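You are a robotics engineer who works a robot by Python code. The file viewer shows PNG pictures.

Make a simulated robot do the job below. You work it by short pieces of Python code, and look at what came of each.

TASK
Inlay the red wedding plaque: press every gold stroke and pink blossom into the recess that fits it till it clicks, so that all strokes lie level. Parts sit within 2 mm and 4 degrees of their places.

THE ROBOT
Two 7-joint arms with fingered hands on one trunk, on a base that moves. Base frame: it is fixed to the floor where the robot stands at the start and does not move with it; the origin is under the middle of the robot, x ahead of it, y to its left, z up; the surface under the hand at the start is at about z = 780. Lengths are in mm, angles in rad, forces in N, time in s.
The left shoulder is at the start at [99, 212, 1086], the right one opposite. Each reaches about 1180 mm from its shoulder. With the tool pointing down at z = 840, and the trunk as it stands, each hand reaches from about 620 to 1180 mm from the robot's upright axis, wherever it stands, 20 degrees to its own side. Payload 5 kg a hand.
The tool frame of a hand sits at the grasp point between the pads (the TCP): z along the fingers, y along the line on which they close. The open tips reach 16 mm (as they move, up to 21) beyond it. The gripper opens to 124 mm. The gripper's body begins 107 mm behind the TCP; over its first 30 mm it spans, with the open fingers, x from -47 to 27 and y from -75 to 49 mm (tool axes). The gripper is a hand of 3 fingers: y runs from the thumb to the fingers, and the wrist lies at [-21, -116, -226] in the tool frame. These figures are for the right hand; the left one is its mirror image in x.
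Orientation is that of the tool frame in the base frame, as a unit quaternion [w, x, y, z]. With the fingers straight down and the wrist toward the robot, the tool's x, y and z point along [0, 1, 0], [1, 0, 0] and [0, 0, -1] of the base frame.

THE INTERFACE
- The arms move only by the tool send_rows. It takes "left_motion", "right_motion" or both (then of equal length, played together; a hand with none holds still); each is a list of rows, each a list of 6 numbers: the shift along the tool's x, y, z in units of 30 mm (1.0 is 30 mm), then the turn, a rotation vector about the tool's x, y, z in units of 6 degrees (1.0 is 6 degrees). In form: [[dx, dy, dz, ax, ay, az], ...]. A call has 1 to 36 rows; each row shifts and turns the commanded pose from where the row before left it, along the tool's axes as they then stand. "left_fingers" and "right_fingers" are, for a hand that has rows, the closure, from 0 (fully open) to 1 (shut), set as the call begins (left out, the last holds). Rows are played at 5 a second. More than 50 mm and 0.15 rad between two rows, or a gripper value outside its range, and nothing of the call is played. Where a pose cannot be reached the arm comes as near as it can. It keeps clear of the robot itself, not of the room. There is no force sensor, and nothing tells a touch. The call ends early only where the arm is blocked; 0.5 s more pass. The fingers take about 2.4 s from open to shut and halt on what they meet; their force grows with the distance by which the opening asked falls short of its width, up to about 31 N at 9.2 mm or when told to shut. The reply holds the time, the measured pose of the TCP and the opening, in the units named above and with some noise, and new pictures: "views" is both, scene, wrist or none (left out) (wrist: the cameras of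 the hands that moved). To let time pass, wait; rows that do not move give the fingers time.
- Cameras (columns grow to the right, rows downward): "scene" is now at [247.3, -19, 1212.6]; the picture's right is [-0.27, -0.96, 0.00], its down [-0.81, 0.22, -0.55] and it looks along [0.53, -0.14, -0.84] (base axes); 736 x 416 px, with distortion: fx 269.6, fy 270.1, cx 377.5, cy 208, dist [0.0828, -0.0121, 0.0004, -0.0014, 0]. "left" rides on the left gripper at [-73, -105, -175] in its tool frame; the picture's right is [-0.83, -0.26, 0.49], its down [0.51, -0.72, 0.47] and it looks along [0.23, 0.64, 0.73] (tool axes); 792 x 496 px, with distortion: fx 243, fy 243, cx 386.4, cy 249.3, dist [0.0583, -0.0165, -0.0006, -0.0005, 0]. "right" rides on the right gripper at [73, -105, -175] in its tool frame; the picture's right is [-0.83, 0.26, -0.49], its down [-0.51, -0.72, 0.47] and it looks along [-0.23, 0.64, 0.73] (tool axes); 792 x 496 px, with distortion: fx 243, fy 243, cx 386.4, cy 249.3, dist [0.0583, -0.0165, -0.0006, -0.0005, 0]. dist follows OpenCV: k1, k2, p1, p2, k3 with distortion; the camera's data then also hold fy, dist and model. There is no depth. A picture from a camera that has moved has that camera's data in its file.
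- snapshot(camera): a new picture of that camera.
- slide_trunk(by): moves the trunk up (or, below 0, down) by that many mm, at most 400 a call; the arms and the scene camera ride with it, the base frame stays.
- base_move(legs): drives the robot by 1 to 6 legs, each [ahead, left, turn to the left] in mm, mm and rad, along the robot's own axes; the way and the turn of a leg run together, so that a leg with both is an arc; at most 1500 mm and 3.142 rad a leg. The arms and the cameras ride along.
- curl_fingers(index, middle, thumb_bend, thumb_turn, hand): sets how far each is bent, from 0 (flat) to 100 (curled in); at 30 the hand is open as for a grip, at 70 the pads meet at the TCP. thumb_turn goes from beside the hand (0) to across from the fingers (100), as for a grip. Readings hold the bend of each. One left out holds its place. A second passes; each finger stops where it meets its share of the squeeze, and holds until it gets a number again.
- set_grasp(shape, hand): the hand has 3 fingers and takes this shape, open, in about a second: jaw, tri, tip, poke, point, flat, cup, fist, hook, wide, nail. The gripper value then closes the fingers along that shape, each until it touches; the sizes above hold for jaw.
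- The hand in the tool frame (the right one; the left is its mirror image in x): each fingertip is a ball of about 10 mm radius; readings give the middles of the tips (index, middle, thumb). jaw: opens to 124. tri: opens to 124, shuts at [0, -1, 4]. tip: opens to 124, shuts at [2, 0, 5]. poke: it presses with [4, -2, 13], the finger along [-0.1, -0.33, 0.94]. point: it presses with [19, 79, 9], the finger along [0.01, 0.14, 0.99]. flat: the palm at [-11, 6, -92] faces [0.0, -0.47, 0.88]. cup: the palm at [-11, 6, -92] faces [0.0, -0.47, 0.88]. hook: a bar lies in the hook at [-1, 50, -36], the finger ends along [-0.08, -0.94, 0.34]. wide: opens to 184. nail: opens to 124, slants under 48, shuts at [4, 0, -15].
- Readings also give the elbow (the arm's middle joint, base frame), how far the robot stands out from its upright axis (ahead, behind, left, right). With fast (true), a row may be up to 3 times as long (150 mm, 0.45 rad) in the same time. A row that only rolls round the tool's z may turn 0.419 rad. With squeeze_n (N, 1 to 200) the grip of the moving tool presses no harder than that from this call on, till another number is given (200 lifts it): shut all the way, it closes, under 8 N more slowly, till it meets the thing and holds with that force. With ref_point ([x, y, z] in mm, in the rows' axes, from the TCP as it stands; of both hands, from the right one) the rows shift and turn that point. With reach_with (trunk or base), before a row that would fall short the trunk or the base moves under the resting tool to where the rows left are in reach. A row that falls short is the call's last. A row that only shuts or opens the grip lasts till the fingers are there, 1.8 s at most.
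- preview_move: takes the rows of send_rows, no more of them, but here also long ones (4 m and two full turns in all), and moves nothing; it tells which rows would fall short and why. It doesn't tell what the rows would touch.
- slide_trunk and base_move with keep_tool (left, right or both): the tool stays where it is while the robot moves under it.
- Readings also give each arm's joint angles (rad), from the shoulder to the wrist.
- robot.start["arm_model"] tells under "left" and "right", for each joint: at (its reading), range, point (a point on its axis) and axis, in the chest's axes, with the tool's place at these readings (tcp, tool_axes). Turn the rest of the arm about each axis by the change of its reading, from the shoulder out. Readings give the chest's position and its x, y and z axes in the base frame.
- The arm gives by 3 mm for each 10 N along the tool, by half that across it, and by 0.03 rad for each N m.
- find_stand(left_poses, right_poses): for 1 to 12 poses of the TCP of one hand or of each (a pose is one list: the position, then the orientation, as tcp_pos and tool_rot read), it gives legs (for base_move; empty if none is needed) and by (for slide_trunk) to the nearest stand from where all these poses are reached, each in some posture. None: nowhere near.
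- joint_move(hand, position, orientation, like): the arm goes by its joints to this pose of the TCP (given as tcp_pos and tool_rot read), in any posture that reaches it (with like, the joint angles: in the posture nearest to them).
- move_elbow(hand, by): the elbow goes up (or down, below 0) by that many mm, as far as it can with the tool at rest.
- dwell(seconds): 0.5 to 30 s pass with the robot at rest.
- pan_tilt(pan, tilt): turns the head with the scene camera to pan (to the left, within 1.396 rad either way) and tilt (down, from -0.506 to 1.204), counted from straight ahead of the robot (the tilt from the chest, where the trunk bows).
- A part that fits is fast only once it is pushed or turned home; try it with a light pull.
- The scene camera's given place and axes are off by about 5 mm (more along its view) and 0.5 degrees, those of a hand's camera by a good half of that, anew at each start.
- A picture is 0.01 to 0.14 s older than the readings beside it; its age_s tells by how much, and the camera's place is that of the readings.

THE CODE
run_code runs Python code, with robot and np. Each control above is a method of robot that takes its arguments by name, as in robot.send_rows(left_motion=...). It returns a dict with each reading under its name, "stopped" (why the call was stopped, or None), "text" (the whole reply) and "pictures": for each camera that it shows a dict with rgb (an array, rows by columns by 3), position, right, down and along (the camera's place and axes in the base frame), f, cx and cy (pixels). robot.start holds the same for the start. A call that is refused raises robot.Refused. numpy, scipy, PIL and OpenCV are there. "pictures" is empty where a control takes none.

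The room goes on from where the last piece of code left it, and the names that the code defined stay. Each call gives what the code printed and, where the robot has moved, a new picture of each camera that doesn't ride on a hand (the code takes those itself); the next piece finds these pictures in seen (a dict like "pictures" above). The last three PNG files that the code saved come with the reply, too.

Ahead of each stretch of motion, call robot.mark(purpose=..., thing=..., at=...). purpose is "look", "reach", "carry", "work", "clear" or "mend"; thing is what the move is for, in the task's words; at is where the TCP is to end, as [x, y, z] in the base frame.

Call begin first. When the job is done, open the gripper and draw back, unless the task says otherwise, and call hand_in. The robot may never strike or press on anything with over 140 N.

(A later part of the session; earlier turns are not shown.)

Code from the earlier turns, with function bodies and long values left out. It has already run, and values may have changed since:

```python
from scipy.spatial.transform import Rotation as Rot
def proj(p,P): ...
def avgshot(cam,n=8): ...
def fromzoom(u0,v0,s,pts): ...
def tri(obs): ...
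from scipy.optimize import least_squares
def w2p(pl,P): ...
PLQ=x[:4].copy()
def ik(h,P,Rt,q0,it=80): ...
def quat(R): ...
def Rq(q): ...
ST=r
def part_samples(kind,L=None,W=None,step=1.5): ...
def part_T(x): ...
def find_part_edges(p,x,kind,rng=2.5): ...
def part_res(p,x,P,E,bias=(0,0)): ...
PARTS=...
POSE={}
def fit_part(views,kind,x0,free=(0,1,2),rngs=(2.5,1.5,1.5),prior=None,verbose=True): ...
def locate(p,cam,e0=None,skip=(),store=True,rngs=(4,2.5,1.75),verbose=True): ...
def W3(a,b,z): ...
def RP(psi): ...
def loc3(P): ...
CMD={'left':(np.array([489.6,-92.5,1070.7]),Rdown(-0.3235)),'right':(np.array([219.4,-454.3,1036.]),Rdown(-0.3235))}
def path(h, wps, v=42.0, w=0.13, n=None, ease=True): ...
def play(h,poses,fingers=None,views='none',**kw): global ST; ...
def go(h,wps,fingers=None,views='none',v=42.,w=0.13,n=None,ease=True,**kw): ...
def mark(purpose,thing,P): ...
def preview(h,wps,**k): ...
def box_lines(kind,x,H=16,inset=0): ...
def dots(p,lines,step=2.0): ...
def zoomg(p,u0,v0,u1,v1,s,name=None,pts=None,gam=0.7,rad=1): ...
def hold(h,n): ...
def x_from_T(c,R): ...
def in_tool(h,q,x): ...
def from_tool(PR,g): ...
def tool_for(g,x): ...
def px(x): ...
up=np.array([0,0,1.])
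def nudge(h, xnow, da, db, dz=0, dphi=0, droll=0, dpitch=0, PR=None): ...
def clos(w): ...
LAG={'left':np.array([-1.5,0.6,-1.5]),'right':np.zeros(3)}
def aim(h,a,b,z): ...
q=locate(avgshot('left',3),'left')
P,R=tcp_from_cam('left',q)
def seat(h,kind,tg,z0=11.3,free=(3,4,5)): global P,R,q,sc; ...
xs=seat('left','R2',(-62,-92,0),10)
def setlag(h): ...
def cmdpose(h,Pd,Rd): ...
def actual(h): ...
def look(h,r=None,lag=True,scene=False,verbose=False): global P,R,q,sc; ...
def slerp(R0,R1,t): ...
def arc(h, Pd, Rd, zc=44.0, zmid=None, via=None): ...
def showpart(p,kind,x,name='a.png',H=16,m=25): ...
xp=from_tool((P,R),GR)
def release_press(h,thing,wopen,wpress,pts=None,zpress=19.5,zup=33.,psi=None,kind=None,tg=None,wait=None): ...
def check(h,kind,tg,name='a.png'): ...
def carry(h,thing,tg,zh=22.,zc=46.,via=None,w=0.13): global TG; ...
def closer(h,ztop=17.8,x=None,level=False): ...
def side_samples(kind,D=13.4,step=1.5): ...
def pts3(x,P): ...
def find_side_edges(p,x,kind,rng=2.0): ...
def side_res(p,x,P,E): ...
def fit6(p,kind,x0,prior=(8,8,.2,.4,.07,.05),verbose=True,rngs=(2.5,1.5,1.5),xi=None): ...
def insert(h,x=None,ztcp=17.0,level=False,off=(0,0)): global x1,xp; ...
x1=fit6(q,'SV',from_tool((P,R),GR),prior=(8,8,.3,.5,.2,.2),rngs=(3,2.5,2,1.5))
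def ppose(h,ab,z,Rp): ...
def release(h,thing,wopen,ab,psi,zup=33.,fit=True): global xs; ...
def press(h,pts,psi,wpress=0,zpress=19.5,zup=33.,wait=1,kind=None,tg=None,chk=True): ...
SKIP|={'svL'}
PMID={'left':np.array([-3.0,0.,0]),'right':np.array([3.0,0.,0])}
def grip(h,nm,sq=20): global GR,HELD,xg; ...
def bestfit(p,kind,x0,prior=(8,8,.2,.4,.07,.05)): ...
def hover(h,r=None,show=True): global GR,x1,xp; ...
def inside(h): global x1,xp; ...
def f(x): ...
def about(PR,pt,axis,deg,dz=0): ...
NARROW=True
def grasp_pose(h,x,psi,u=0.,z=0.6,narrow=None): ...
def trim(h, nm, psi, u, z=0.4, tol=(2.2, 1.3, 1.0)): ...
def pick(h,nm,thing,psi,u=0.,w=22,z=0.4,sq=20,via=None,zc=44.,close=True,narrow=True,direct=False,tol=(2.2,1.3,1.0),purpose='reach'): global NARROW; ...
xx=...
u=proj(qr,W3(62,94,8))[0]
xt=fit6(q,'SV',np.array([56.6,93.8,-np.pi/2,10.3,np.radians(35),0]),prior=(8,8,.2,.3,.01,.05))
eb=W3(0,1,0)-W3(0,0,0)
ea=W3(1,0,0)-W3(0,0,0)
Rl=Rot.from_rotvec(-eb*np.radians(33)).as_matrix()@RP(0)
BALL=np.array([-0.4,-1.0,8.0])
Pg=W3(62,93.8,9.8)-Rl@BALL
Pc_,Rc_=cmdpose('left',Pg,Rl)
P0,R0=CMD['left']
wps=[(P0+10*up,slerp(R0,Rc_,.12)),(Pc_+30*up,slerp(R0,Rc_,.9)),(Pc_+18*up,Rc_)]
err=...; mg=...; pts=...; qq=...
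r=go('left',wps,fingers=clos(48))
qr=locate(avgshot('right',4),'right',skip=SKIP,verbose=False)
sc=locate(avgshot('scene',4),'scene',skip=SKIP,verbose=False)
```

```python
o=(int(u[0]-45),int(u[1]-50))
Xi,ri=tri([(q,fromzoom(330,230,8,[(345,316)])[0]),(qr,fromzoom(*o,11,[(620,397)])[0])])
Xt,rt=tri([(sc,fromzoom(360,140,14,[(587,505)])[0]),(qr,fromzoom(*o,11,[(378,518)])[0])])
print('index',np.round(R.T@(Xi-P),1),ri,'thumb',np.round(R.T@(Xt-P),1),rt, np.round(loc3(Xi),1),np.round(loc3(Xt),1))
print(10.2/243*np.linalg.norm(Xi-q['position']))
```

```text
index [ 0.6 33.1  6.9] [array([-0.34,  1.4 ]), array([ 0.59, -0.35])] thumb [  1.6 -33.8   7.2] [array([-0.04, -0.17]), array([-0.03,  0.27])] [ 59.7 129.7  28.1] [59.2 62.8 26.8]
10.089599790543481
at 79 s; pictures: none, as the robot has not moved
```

```python
P0,R0=CMD['left']; d=W3(2.3,-2.4,0)-W3(0,0,0)
r=play('left',[(P0+d-5*up,R0),(P0+d-13*up,R0),(P0+d-17.8*up,R0)])
look('left',r,lag=False); print('index ball',np.round(loc3(P+R@np.array([0.8,33.1,7])),1),'thumb',np.round(loc3(P+R@np.array([1.2,-33.8,7])),1))
r=play('left',hold('left',3),fingers=1.0,squeeze_n=10)
look('left',r,lag=False)
zoomg(q,330,230,450,350,8,'a.png',dots(q,box_lines('SV',xt,14),2))
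qr=locate(avgshot('right',4),'right',skip=SKIP,verbose=False); zoomg(qr,u[0]-45,u[1]-50,u[0]+45,u[1]+25,11,'c.png',dots(qr,box_lines('SV',xt,14),3));
```

```text
t=80.2 left at [60.  92.2 17.8] psi -0.2 | meas-cmd [-0.6 -0.1  0.9] [0.17 0.05 0.35] w 44.8 [[0.5, 33.4, 5.3], [12.3, -4.0, -57.2], [-0.3, -34.4, 3.3]] stopped: None
cam tcp [58.67 94.05 17.96] -0.05 lag [-1.93  1.76  1.05] n 346
index ball [ 61.9 127.2  12. ] thumb [61.5 60.3 11.2]
t=81.8 left at [61.6 93.  17.3] psi -0.2 | meas-cmd [1.  0.7 0.4] [0.11 0.14 0.37] w 35.9 [[-1.1, 26.8, 4.9], [12.4, -5.1, -66.6], [-0.6, -29.1, 3.5]] stopped: None
cam tcp [58.75 93.83 16.67] -0.04 lag [-1.84  1.55 -0.24] n 353
at 82 s; pictures: scene, a.png, c.png
```

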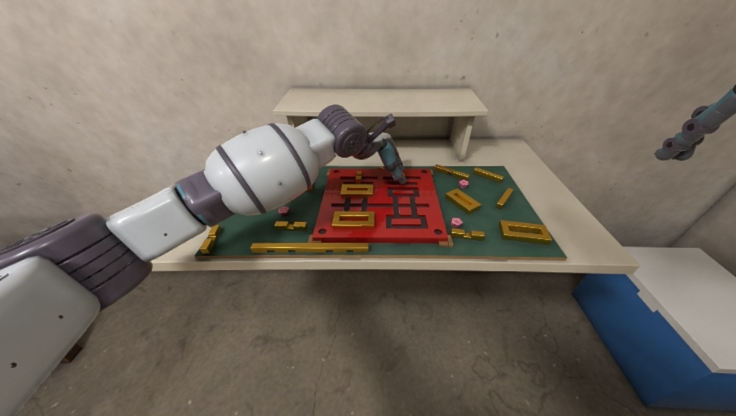

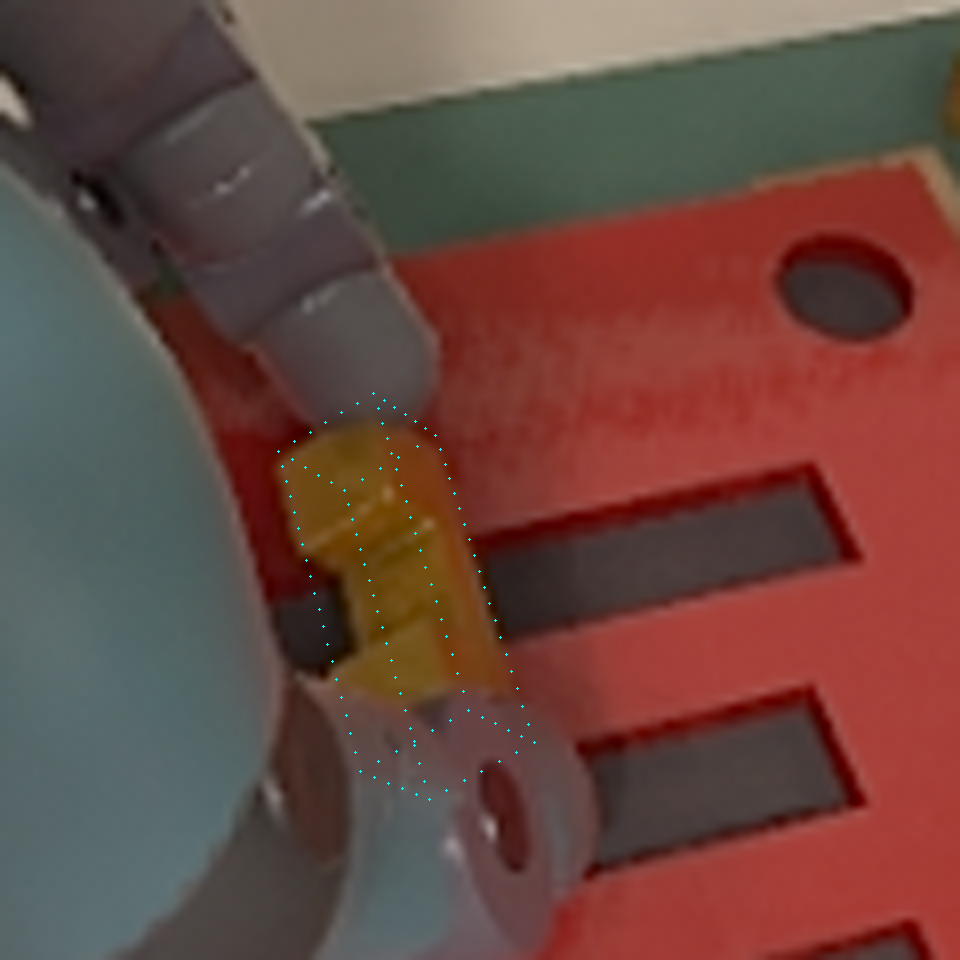

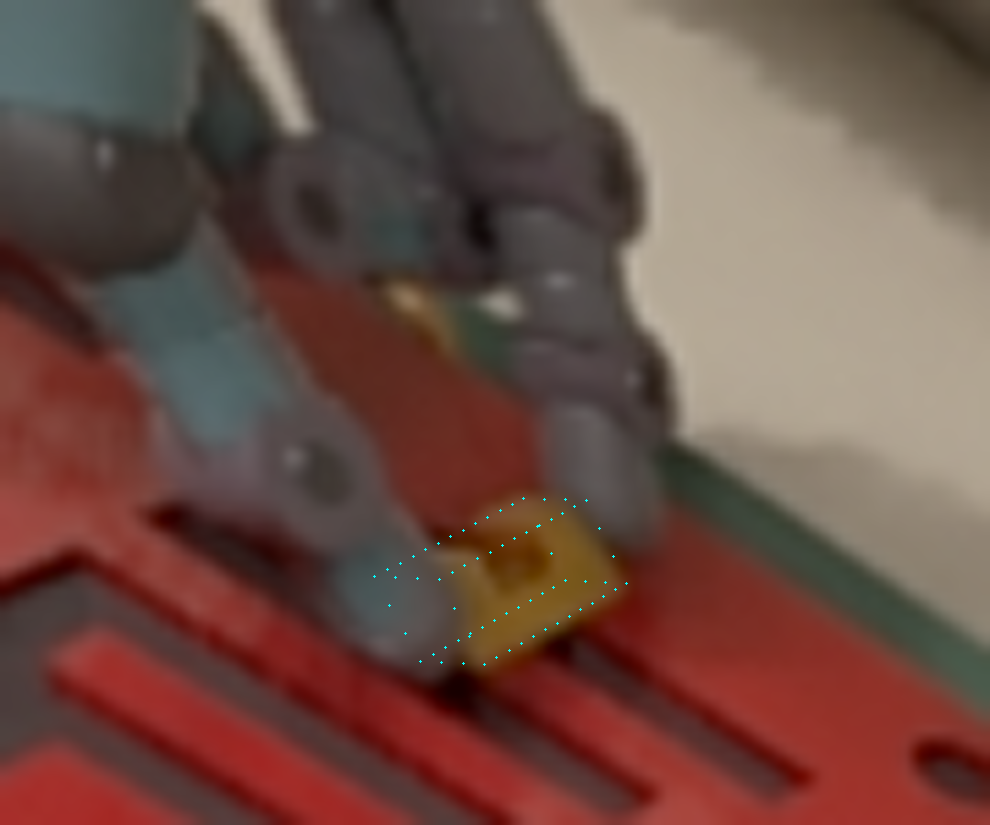

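```python
xg=fit6(q,'SV',xt+np.array([0,-1.5,0,0,0,0]),prior=(8,8,.2,.4,.03,.03)); GR=in_tool('left',q,xg); HELD='SV1'; print(np.round(GR[0],2))
TG=np.array([62,94,-np.pi/2]); LAG['left']=np.array([-1.85,1.6,-0.5])
Pd,Rd=tool_for(GR,[*TG,20.5]); Pc_,Rc_=cmdpose('left',Pd,Rd); P0,R0=CMD['left']; print(loc3(Pd))
mark('mend','gold stroke (short upright)',Pd-6*up)
r=play('left',path('left',[(P0+8*up,R0),(0.5*(P0+Pc_)+7*up,slerp(R0,Rc_,.5)),(Pc_+1*up,Rc_)],w=0.1)+[(Pc_,Rc_)])
hover('left',r)
qr=locate(avgshot('right',4),'right',skip=SKIP,verbose=False); zoomg(qr,u[0]-45,u[1]-50,u[0]+45,u[1]+25,11,'c.png',dots(qr,box_lines('SV',x1,14),3));
```

```text
fit6 SV [ 56.69  92.65 -90.26  10.28  34.99   0.35] 4 19 mad 0.03 bias [-0.   -0.12] foot [64.72 92.69]
[ 5.21 -1.24  4.21]
[67.3421767  95.22441309 24.54774412]
t=83.8 left at [70.2 93.9 22.7] psi -0.2 | meas-cmd [ 1.   0.3 -2.4] [-0.22  0.18  0.36] w 35.8 [[-1.4, 28.5, 5.1], [12.2, -4.5, -70.4], [-0.6, -29.1, 3.5]] stopped: None
cam tcp [68.09 94.93 23.63] -0.21 lag [-1.1   1.3  -1.42] n 448
pred  [ 62.73  93.72 -90.19  19.59  -0.13   0.03]
fit6 SV [ 61.59  93.71 -90.73  19.57   2.41  -0.81] 37 3 mad 0.11 bias [-0.   -0.12] foot [62.18 93.5 ]
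error a,b,phi [-0.41 -0.29 -0.73]
at 84 s; pictures: scene, a.png, c.png
```

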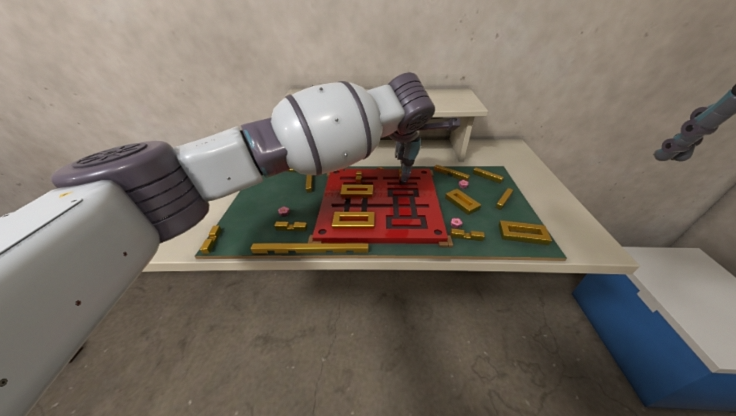

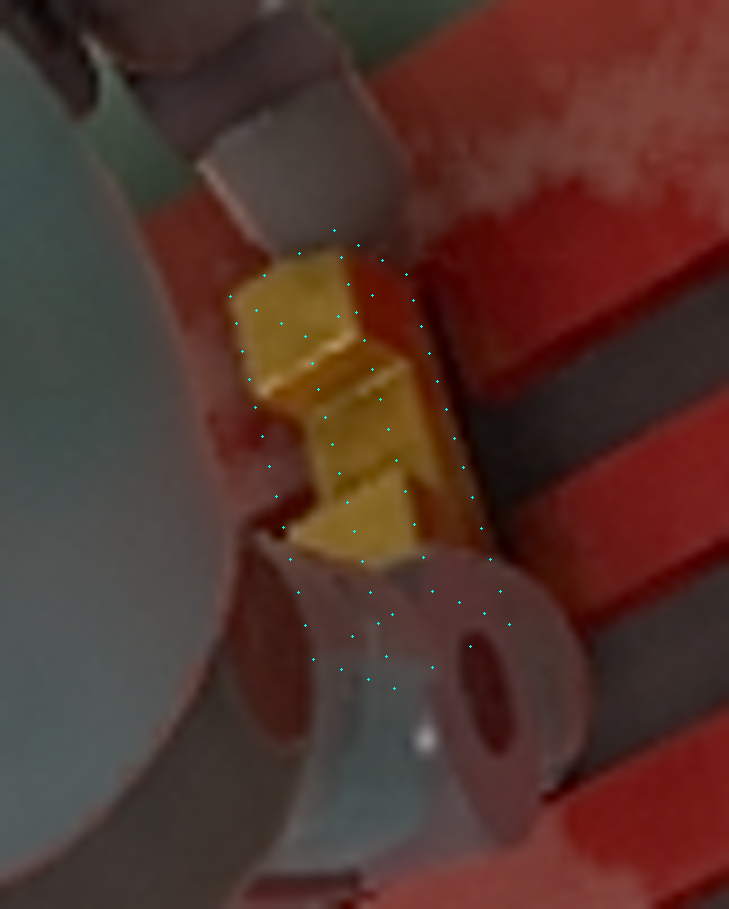

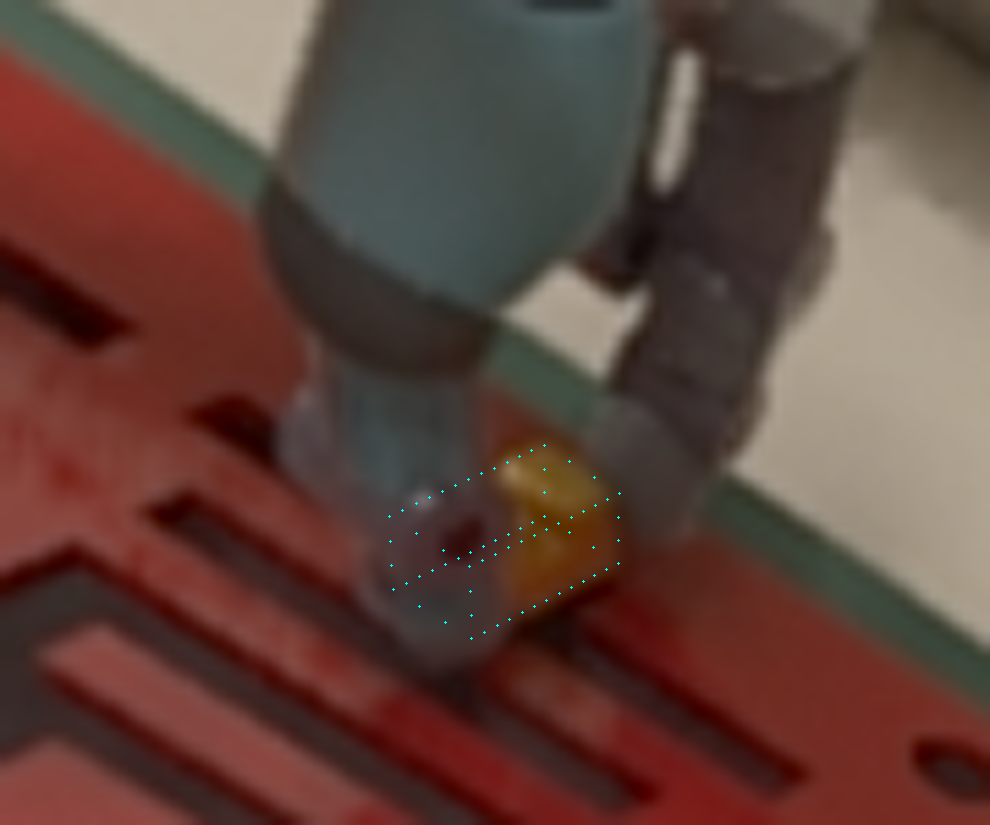

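```python
insert('left',ztcp=16.6,off=(-0.25,0.1))
zoomg(q,350,260,440,345,12,'b.png');
```

```text
t=84.6 left at [69.6 95.8 18.4] psi 0.8 | meas-cmd [0.2 1.7 0.3] [-0.23  0.17  0.11] w 35.8 [[-1.4, 28.5, 5.1], [12.2, -4.5, -70.4], [-0.6, -29.1, 3.5]] stopped: None
cam tcp [67.51 96.   18.43] 0.82 lag [-1.82  1.9   0.41] n 425
pred  [ 61.04  94.67 -89.71  14.38   2.42  -0.73]
fit6 SV [ 60.85  94.87 -90.05  14.35   1.16   0.19] 36 0 mad 0.09 bias [-0.  -0.1] foot [61.13 94.92]
at 85 s; pictures: scene, a.png, b.png
```

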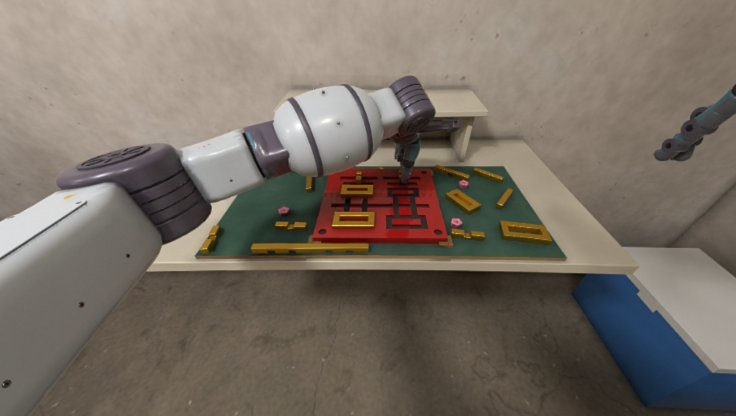

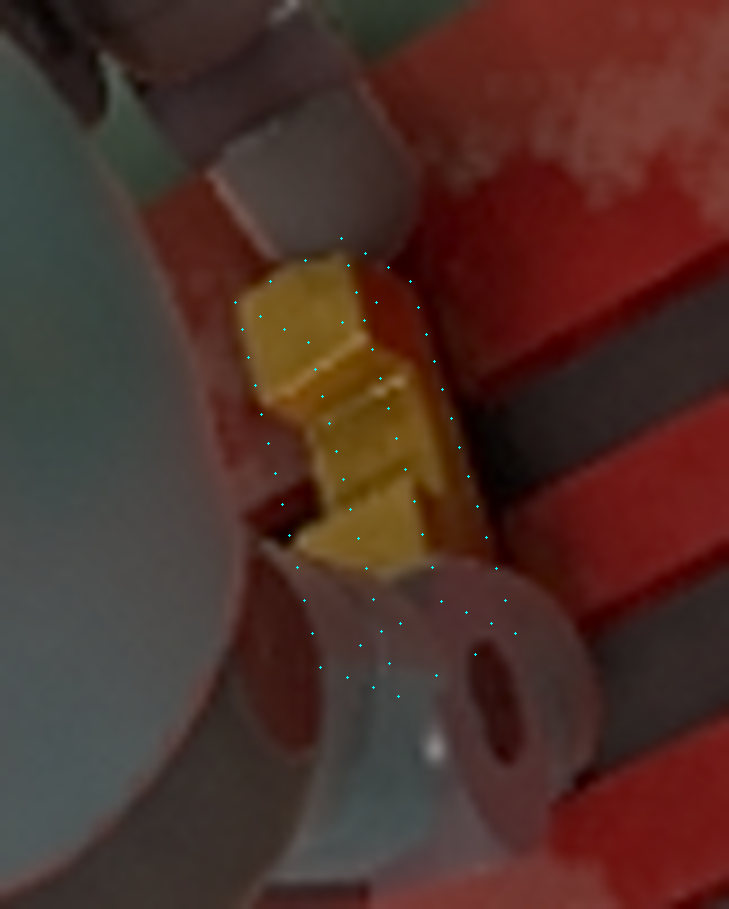

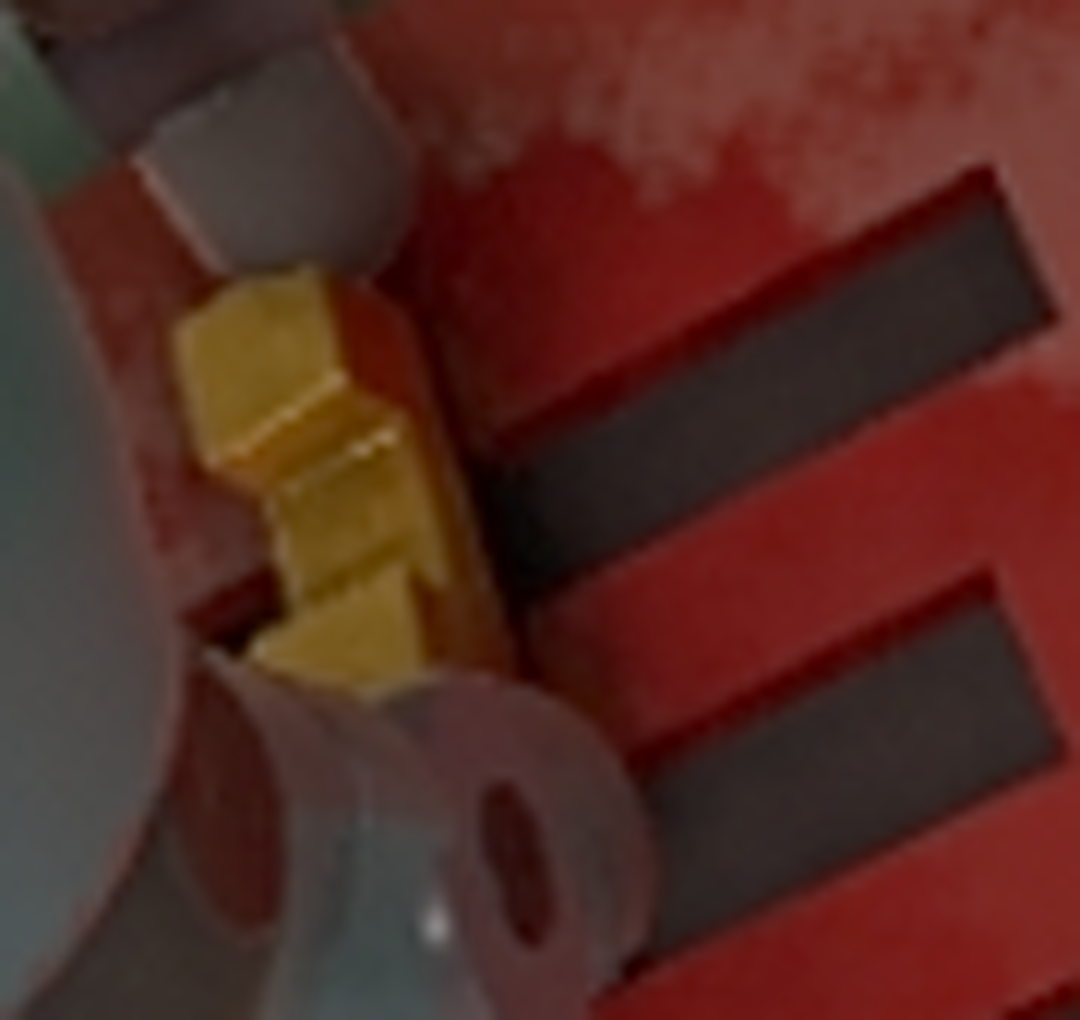

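```python
r=play('left',[nudge('left',x1,1.0,-0.9,-0.5,0,PR=(P,R))])
inside('left')
```

```text
t=85.1 left at [69.4 94.  17.4] psi 0.9 | meas-cmd [-0.9  0.8 -0.2] [-0.23  0.17  0.01] w 35.8 [[-1.4, 28.5, 5.1], [12.2, -4.5, -70.4], [-0.6, -29.1, 3.5]] stopped: None
cam tcp [68.49 94.8  17.05] 0.8 lag [-1.85  1.6  -0.47] n 418
pred  [ 62.01  93.48 -89.73  13.     2.38  -0.64]
fit6 SV [ 61.84  93.61 -89.69  12.95   0.18  -0.81] 37 0 mad 0.11 bias [-0.   -0.12] foot [61.89 93.41]
at 85 s; pictures: scene, a.png
```

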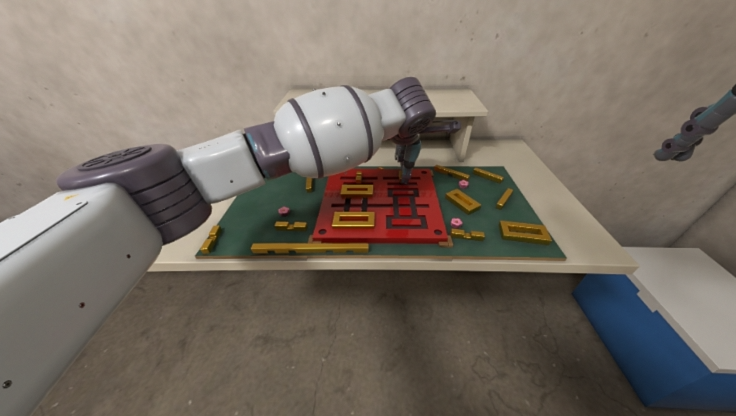

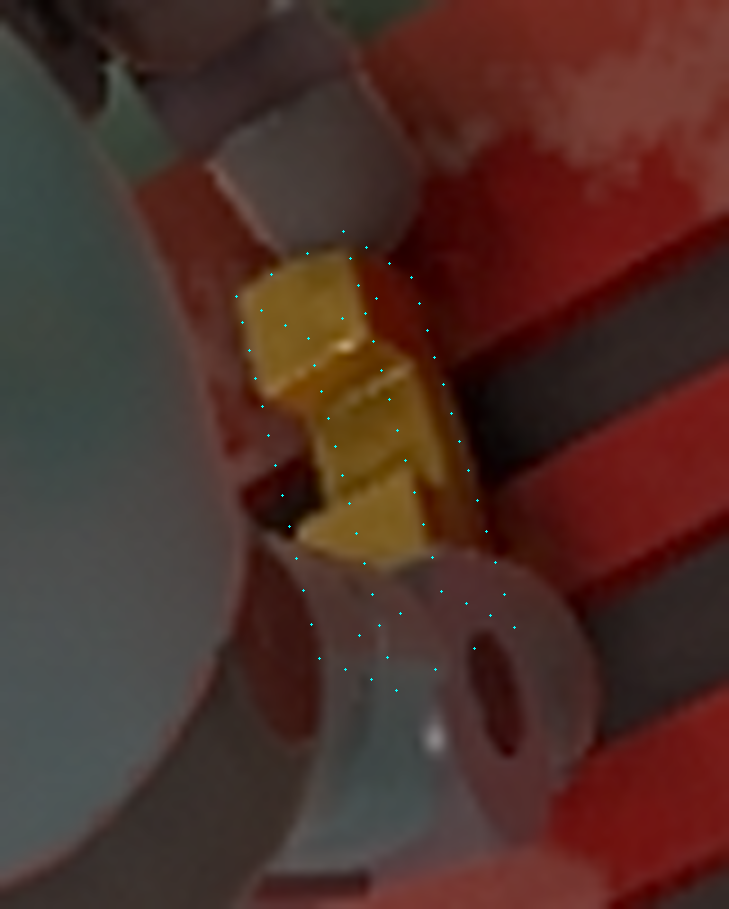

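```python
PM2={'left':np.array([-0.8,-0.8,0]),'right':np.array([0.8,-0.8,0])}
def ppose(h,ab,z,Rp): return cmdpose(h,W3(ab[0],ab[1],z)-Rp@(PMID[h] if SHUT else PM2[h]),Rp)
def release(h,thing,wopen,ab,psi,zup=33.,shut=True,pre=(0,0)):
    global xs,SHUT
    SHUT=shut
    P0,R0=CMD[h]; P0=P0+W3(*pre,0)-W3(0,0,0); mark('work',thing,W3(ab[0],ab[1],27)); A=ppose(h,ab,zup,RP(psi))
    r=play(h,[(P0,R0),(P0+0.3*up,R0),(P0+2*up,R0),(P0+11*up,R0),A],fingers=clos(wopen))
    look(h,r); kind=PARTS[HELD][0]
    xs=fit_part([q],kind,[*TG,11.6],free=(3,5))[0]; x3,E=fit_part([q],kind,[*TG,11.6],free=(0,1,2)); showpart(q,kind,xs,H=xs[3])
    return len(E[0][0])>20 and np.hypot(*(x3[:2]-TG[:2]))<1.0 and abs(x3[2]-TG[2])<0.03
setlag('left')
ok=release('left','gold stroke (short upright)',45,(62,94),0,shut=False,pre=(0,0.4))
print(ok)
if ok: press('left',[(62,94.3)],0,wpress=6.5,wait=3)
```

```text
t=87.6 left at [62.9 93.6 34.3] psi 0.0 | meas-cmd [-0.1  0.4  0.8] [-0.18  0.48  0.03] w 45.8 [[0.3, 32.6, 5.3], [12.2, -4.2, -58.0], [0.1, -32.9, 4.1]] stopped: None
cam tcp [60.97 94.59 33.2 ] -0.02 lag [-2.07  1.39 -0.27] n 463
SV [ 62.    94.   -90.    10.34   0.    -0.92] [25] mad 0.09 bias [-0.01 -0.01]
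SV [ 62.47  93.39 -90.53  11.6    0.     0.  ] [25] mad 0.11 bias [-0.02 -0.01]
True
t=89.4 left at [63.7 91.3 24.5] psi -0.1 | meas-cmd [ 0.4 -2.4  4.7] [-0.4   0.12  0.21] w 13.2 [[-5.1, 5.3, 2.3], [13.0, -4.7, -63.3], [0.8, -14.3, 3.1]] stopped: None
cam tcp [62.03 92.09 23.51] -0.08 lag [-1.24 -1.63  3.74] n 478
SV [ 62.   94.  -90.    9.8   0.    0. ] [0] mad 0.0 bias [0. 0.]
SV [ 62.   94.  -90.    9.7   0.    0. ] [0] mad 0.0 bias [0. 0.]
at 89 s; pictures: scene, a.png
```

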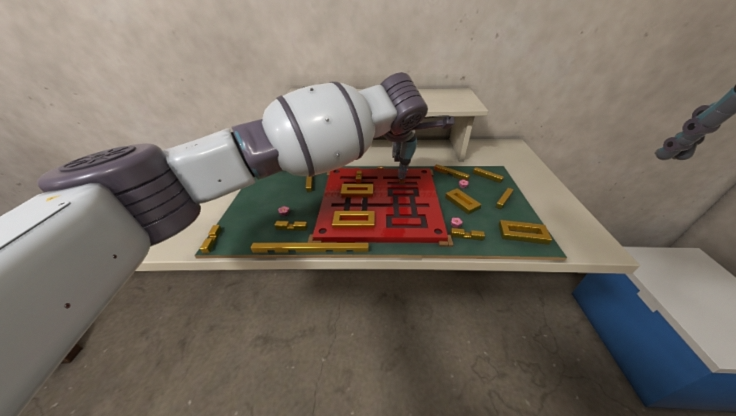

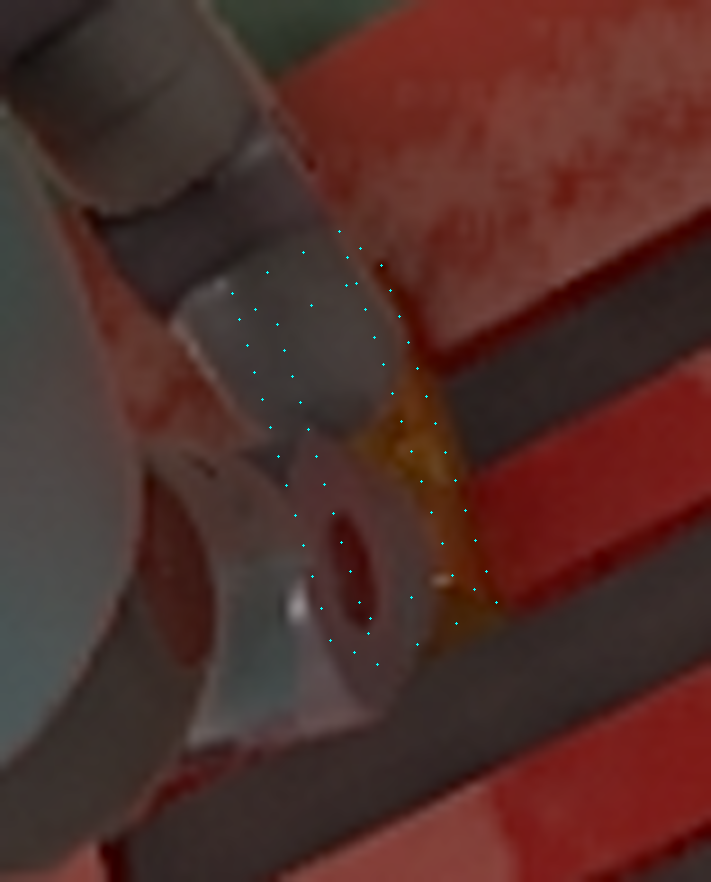

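```python
P0,R0=CMD['left']
r=play('left',[(P0+7*up,R0),(P0+18*up,R0)],fingers=clos(30))
look('left',r)
fit_part([q],'SV',[62,93,-np.pi/2,9.7],free=(0,1,2),rngs=(3,2,1.5))
qr=locate(avgshot('right',6),'right',skip=SKIP,verbose=False); sc=locate(avgshot('scene',6),'scene',skip=SKIP,verbose=False)
xx,_=fit_part([q,qr],'SV',[62,93,-np.pi/2,9.7],free=(0,1,2,3,5),rngs=(3,2,1.5))
zoomg(q,340,260,440,355,10,'a.png',dots(q,box_lines('SV',np.r_[TG,9.7],9.7),2))
zoomg(qr,u[0]-45,u[1]-50,u[0]+45,u[1]+25,11,'c.png',dots(qr,box_lines('SV',np.r_[TG,9.7],9.7),3));
```

```text
t=90.3 left at [64.7 93.6 35.6] psi -0.1 | meas-cmd [ 1.4 -0.1 -2.2] [-0.4   0.12  0.21] w 27.3 [[-0.8, 24.4, 5.3], [13.0, -5.0, -58.4], [-0.3, -26.9, 4.1]] stopped: None
cam tcp [62.91 93.62 36.83] -0.06 lag [-0.36 -0.1  -0.93] n 477
SV [ 61.99  93.85 -90.84   9.7    0.     0.  ] [30] mad 0.11 bias [0.01 0.  ]
SV [ 62.03  93.29 -92.06   9.81   0.     3.47] [31, 15] mad 0.12 bias [-0.02 -0.  ]
at 90 s; pictures: scene, a.png, c.png
```

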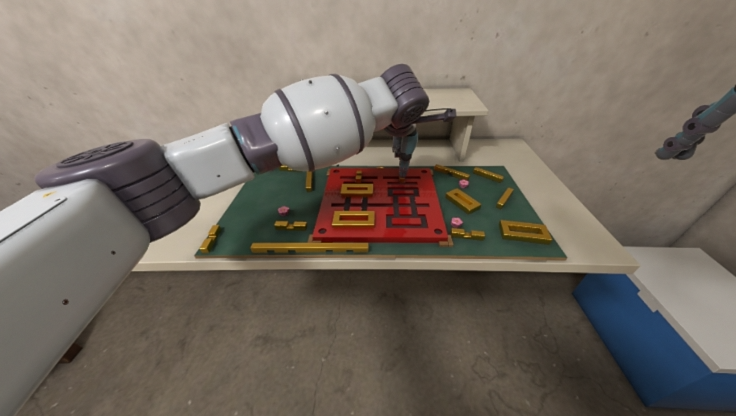

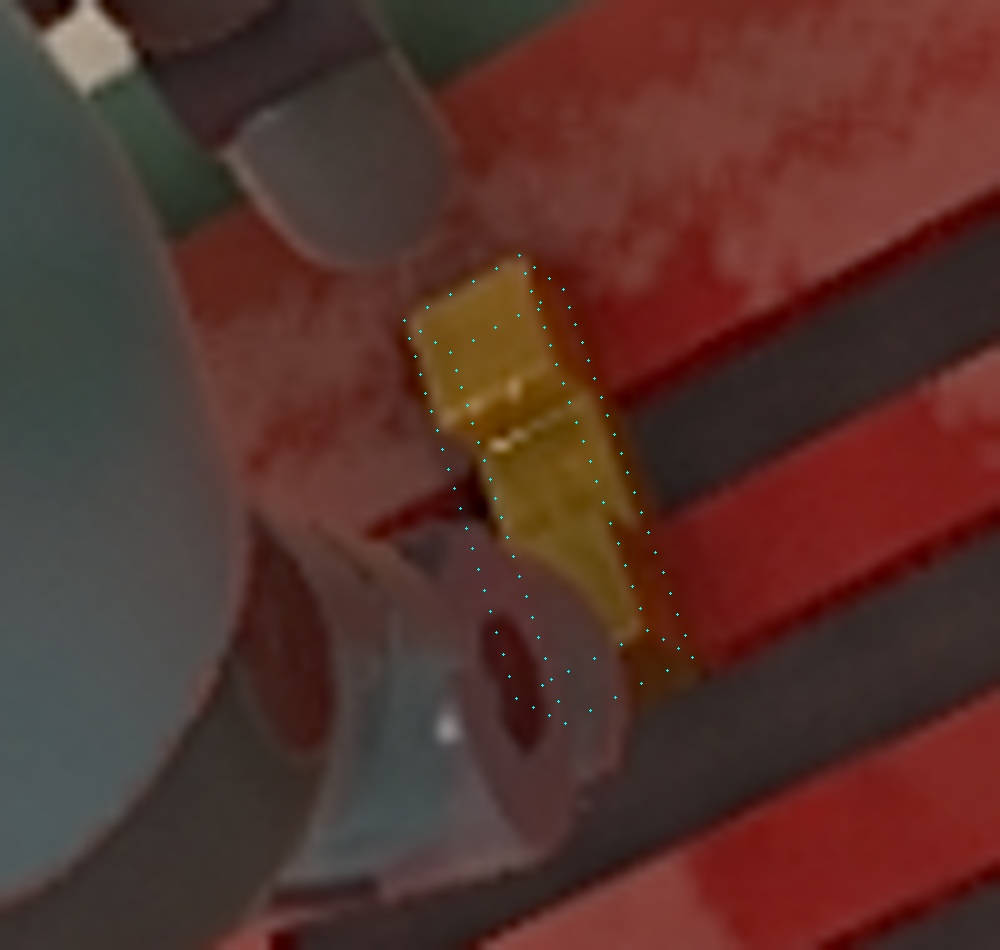

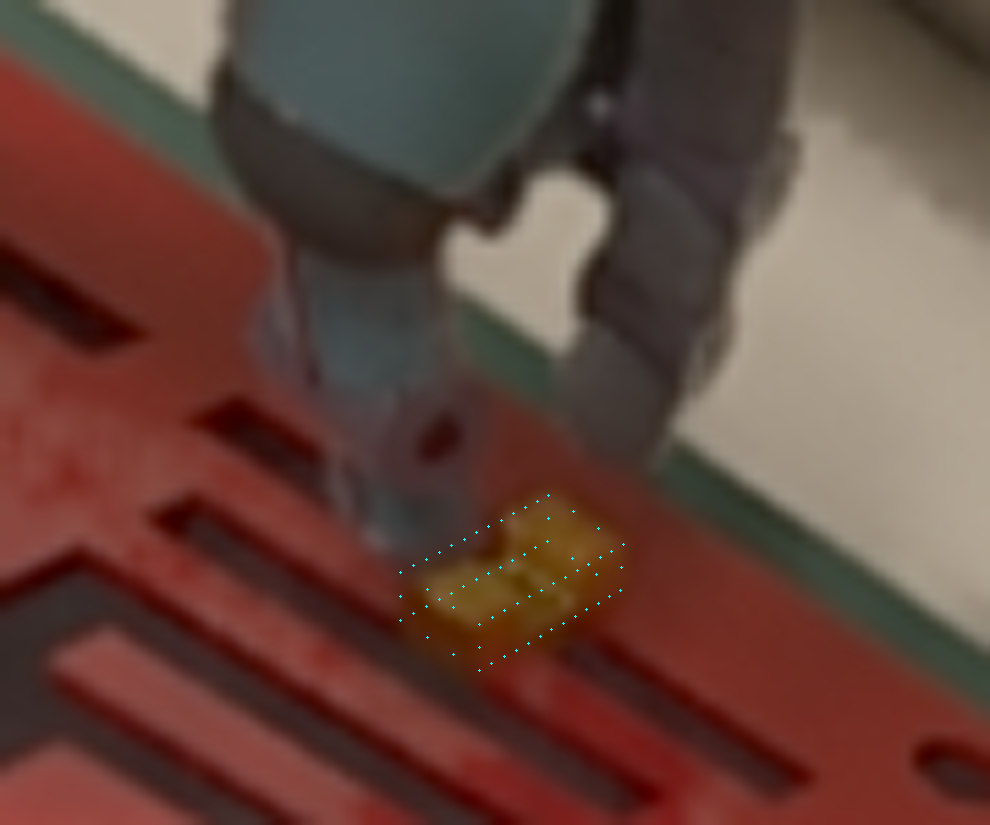

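```python
SKIP|={'svR'}
def grasp_pose(h,x,psi,u=0.,z=1.0,narrow=None):
    narrow=NARROW if narrow is None else narrow
    Rg=RP(psi)@Rot.from_rotvec([np.radians(-1.0 if narrow else 0),0,0]).as_matrix(); a=x[0]+u*np.cos(x[2]); b=x[1]+u*np.sin(x[2])
    sx=-1 if h=='left' else 1
    m=np.array([0.8*sx,-2.0,0]) if narrow else np.array([0.,-1.0,0])
    return W3(a,b,z)-RP(psi)@m,Rg
LAG['left']=np.array([-1.2,1.2,-0.2])
ok=pick('left','V2','gold stroke (long upright)',np.degrees(POSE['V2'][2]),u=-14,w=22,z=1.0,sq=8,tol=(2.5,1.3,0.8))
for tg in ((-62,94),(62,94)): fit_part([q],'SV',[*tg,-np.pi/2,9.7],free=(3,))
```

```text
t=93.5 left at [-223.   -95.6    1.2] psi -2.2 | meas-cmd [-0.1  2.  -0. ] [-0.36  0.51  0.02] w 23.1 [[-2.1, 21.5, 5.0], [12.5, -4.5, -55.8], [0.0, -22.2, 3.3]] stopped: None
cam tcp [-224.54  -96.94    0.72] -2.21 lag [-1.61  0.68 -0.48] n 703
V [-209.5   -99.25   -2.16   -2.7     0.      0.  ] [71] mad 0.1 bias [-0.   -0.03]
grasp error (tool axes) [ 0.3 -0.3  0.3]
t=95.0 left at [-223.   -95.6    1.4] psi -2.2 | meas-cmd [-0.1  2.   0.2] [-0.36  0.51  0.02] w 11.5 [[-3.1, 12.8, 5.0], [13.6, -4.7, -64.2], [-0.5, -17.5, 2.4]] stopped: None
cam tcp [-224.4   -96.97    1.15] -2.19 lag [-1.46  0.65 -0.05] n 690
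fit6 V [-209.35 -100.82   -6.19   -2.68   -1.62   -0.37] 55 20 mad 0.09 bias [ 0.04 -0.13] foot [-209.3  -101.22]
in tool [-15.21  -3.34   3.68]
SV [-62.    94.   -90.     9.42   0.     0.  ] [51] mad 0.37 bias [0.01 0.03]
SV [ 62.   94.  -90.    9.5   0.    0. ] [48] mad 0.21 bias [0.08 0.01]
at 95 s; pictures: scene, a.png
```

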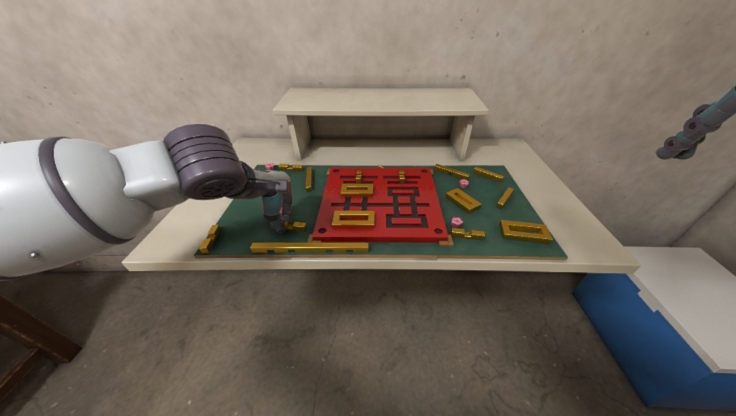

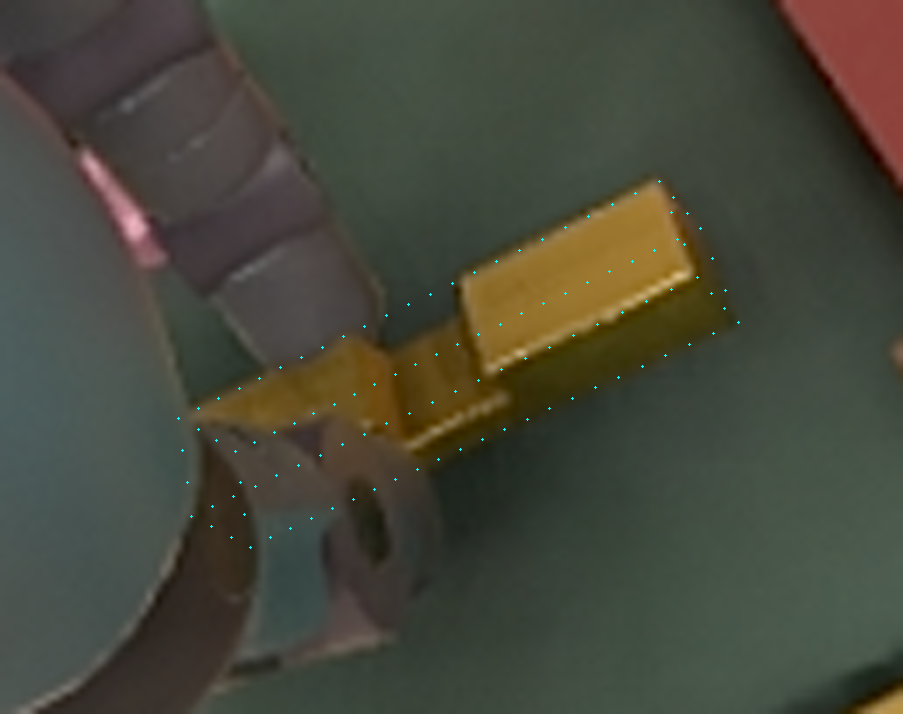

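```python
def foot(x): return w2p(PLQ,pts3(x,np.array([[0,0,-14.]])))[0]
def goal(x,ztop,pitch=0.,off=(0,0),maxroll=3.0):
    # part pose with its foot over the target, yaw right, the pitch given and the roll as it is (up to a limit)
    g=np.array([TG[0],TG[1],TG[2],ztop,np.clip(x[4],-np.radians(maxroll),np.radians(maxroll)),np.radians(pitch)])
    g[:2]+=TG[:2]+np.array(off)-foot(g); return g
def cmd_for(h,x,g):
    # commanded pose that takes the held part from its measured pose x to g
    c0,R0=part_T(x); c1,R1=part_T(g); dR=R1@R0.T
    Pn=c1+dR@(P-c0); return (CMD[h][0]+Pn-P,dR@CMD[h][1])
def carry(h,thing,tg,zh=22.,zc=46.,via=None,w=0.13,pitch=0.):
    global TG
    TG=np.array([tg[0],tg[1],np.radians(tg[2])]); Pd,Rd=tool_for(GR,goal(xg,zh,pitch))
    mark('carry',thing,Pd-(zh-13.5)*up)
    Pc_,Rc_=cmdpose(h,Pd,Rd)
    poses=path(h,arc(h,Pc_+1.5*up,Rc_,zc=zc,via=via),w=w)+[(Pc_,Rc_)]
    r=play(h,poses)
    if r['stopped']: raise RuntimeError('stopped')
    hover(h,r)
def closer(h,ztop=18.,pitch=0.,off=(0,0),maxroll=3.0):
    A=cmd_for(h,x1,goal(x1,ztop,pitch,off,maxroll)); P0,R0=CMD[h]; dz=A[0][2]-P0[2]
    poses=[(A[0]-0.75*dz*up,A[1]),(A[0]-0.15*dz*up,A[1]),A] if dz<-6 else [A]
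    r=play(h,poses); hover(h,r)
def insert(h,ztcp=16.8,pitch=0.,off=(0,0),maxroll=3.0):
    A=cmd_for(h,x1,goal(x1,x1[3],pitch,off,maxroll)); dz=ztcp-(loc3(P)[2]+A[0][2]-CMD[h][0][2])
    r=play(h,[(A[0]+dz*0.1*up,A[1]),(A[0]+dz*0.6*up,A[1]),(A[0]+dz*up,A[1])])
    inside(h)
def ease(h,dz=-0.5,gain=1.1):
    e=(TG[:2]-foot(x1))*gain; dphi=-np.degrees((x1[2]-TG[2]+np.pi)%(2*np.pi)-np.pi)
    r=play(h,[nudge(h,x1,e[0],e[1],dz,dphi,PR=(P,R))]); inside(h)
carry('left','gold stroke (long upright)',(-40,-32,-90),zh=30,zc=50)
```

```text
t=98.8 left at [-35.5 -16.4  33.6] psi -85.8 | meas-cmd [ 0.5  0.9 -0.4] [ 0.09  0.46 -0.16] w 11.5 [[-3.1, 12.8, 5.0], [13.0, -3.6, -70.8], [-0.5, -17.5, 2.4]] stopped: None
cam tcp [-36.   -18.26  33.36] -85.85 lag [-0.06 -0.96 -0.62] n 688
pred  [-38.19 -33.63 -89.84  29.51  -2.13  -0.23]
fit6 V [-38.66 -34.   -89.38  29.69  -3.51   1.81] 67 24 mad 0.11 bias [ 0.01 -0.19] foot [-39.52 -33.57]
error a,b,phi [ 1.34 -2.    0.62]
at 99 s; pictures: scene, a.png
```

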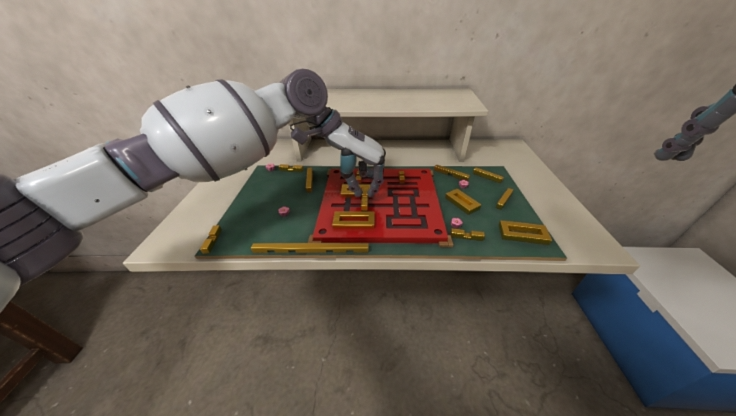

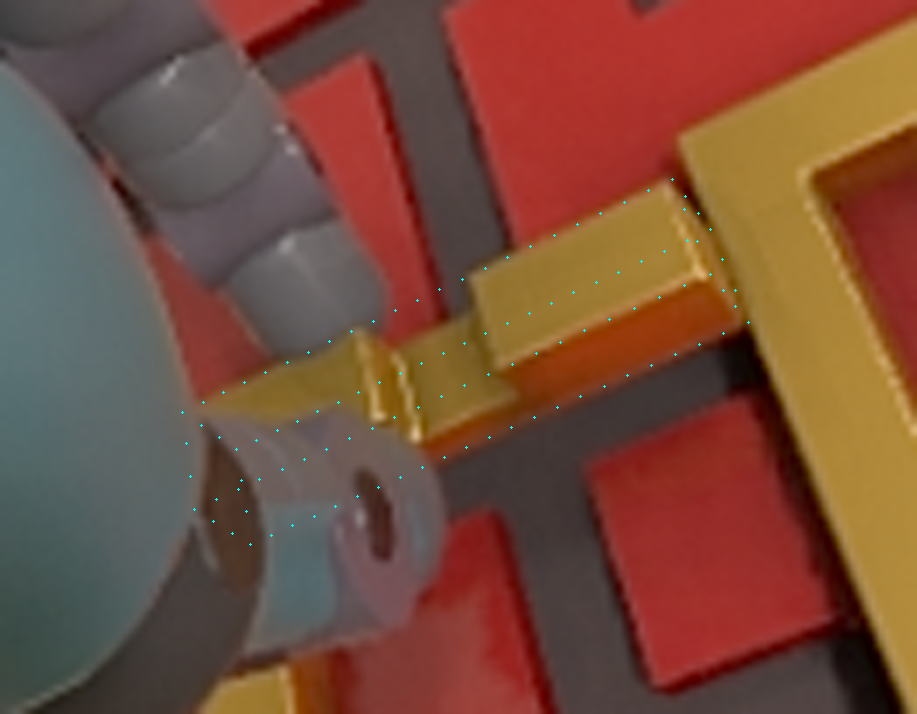

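```python
UG=-14.
def fit6(p,kind,x0,prior=(8,8,.2,.4,.07,.05),verbose=True,rngs=(2.5,1.5,1.5),xi=None):
    x=np.array(x0,float); xi=x.copy() if xi is None else np.array(xi,float); Pt,_=part_samples(kind); Ps,_=side_samples(kind); b=np.array([0,-0.12])
    def pri(y):
        d=y[:6]-xi; d[3]-=UG*(y[5]-xi[5]); return d/np.array(prior)*2
    for rng in rngs:
        E=find_part_edges(p,x,kind,rng); Es=find_side_edges(p,x,kind,rng+.5)
        f=lambda y:np.r_[part_res(p,y[:6],Pt,E,y[6:])/0.25,side_res(p,y[:6],Ps,Es)/0.35,(y[6:]-[0,-.12])/0.04,pri(y)]
        so=least_squares(f,np.r_[x,b],loss='soft_l1',x_scale='jac'); x=so.x[:6]; b=so.x[6:]
    if verbose: print('fit6',kind,px(x),len(E[0]),len(Es[0]),'mad',round(np.median(abs(so.fun))*.25,2),'bias',np.round(b,2),'foot',np.round(foot(x),2))
    return x
x1=bestfit(q,'V',xp); GR=in_tool('left',q,x1)
closer('left',18.5,pitch=1.0,off=(0.3,-0.2))
```

```text
fit6 V [-38.57 -33.98 -89.79  29.53  -3.54   1.13] 67 24 mad 0.12 bias [ 0.01 -0.18] foot [-39.43 -33.71]
t=99.8 left at [-35.7 -14.5  21.6] psi -86.4 | meas-cmd [ 0.6  1.2 -1.4] [0.12 0.34 0.2 ] w 11.4 [[-3.1, 12.8, 5.0], [13.0, -3.6, -70.8], [-0.5, -17.5, 2.4]] stopped: None
cam tcp [-36.53 -16.51  21.96] -86.37 lag [-0.22 -0.74 -0.98] n 683
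pred  [-39.21 -32.21 -90.3   18.11  -2.99   1.12]
fit6 V [-39.2  -32.2  -89.94  18.23  -3.01   0.99] 67 20 mad 0.09 bias [ 0.01 -0.23] foot [-39.93 -31.96]
error a,b,phi [ 0.8  -0.2   0.06]
at 100 s; pictures: scene, a.png
```

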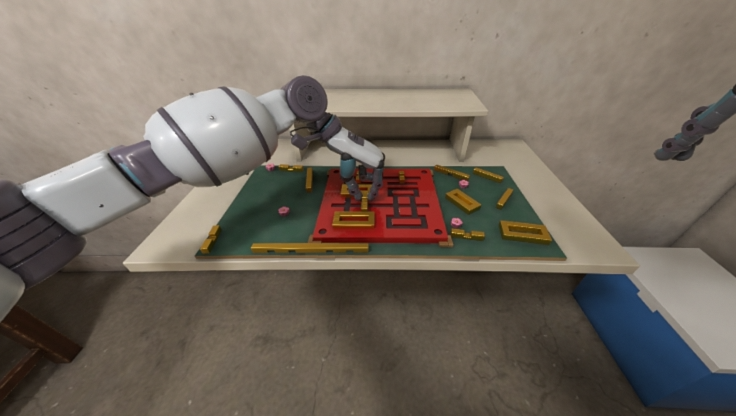

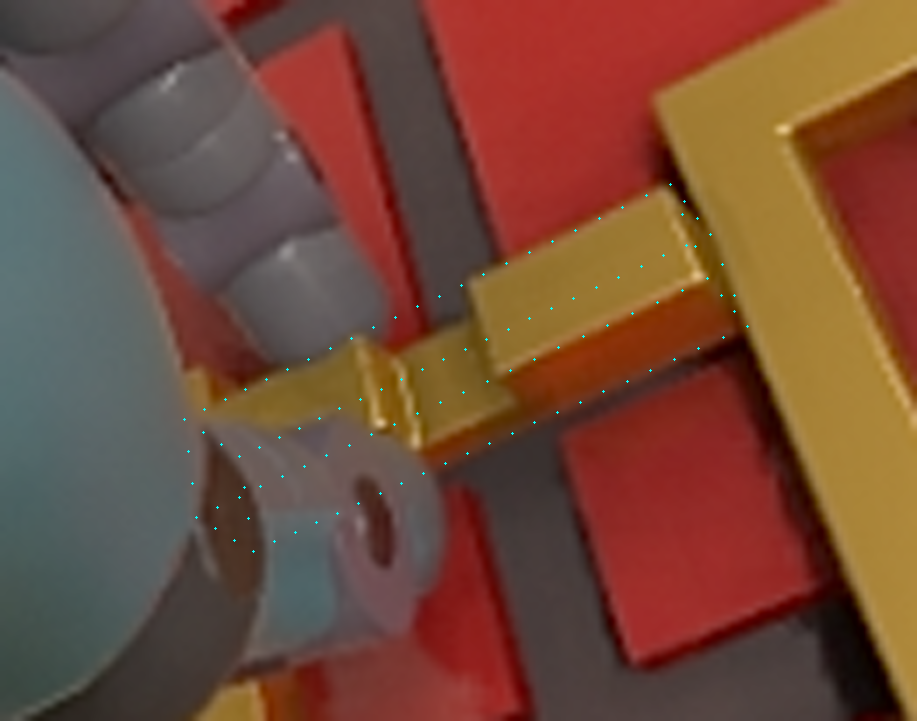

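```python
insert('left',pitch=1.0,ztcp=16.6)
```

```text
t=101.0 left at [-37.5 -14.3  17.1] psi -86.4 | meas-cmd [-1.2  1.5 -0.5] [0.14 0.33 0.14] w 11.2 [[-3.1, 12.8, 5.0], [13.0, -3.6, -70.8], [-1.0, -16.7, 2.5]] stopped: None
cam tcp [-37.1  -16.    17.21] -86.38 lag [-0.73 -0.19 -0.37] n 669
pred  [-39.76 -31.7  -89.95  13.48  -3.01   1.  ]
fit6 V [-39.79 -31.94 -89.14  13.6   -2.18   0.33] 67 19 mad 0.09 bias [-0.   -0.24] foot [-40.32 -31.87]
at 101 s; pictures: scene, a.png
```

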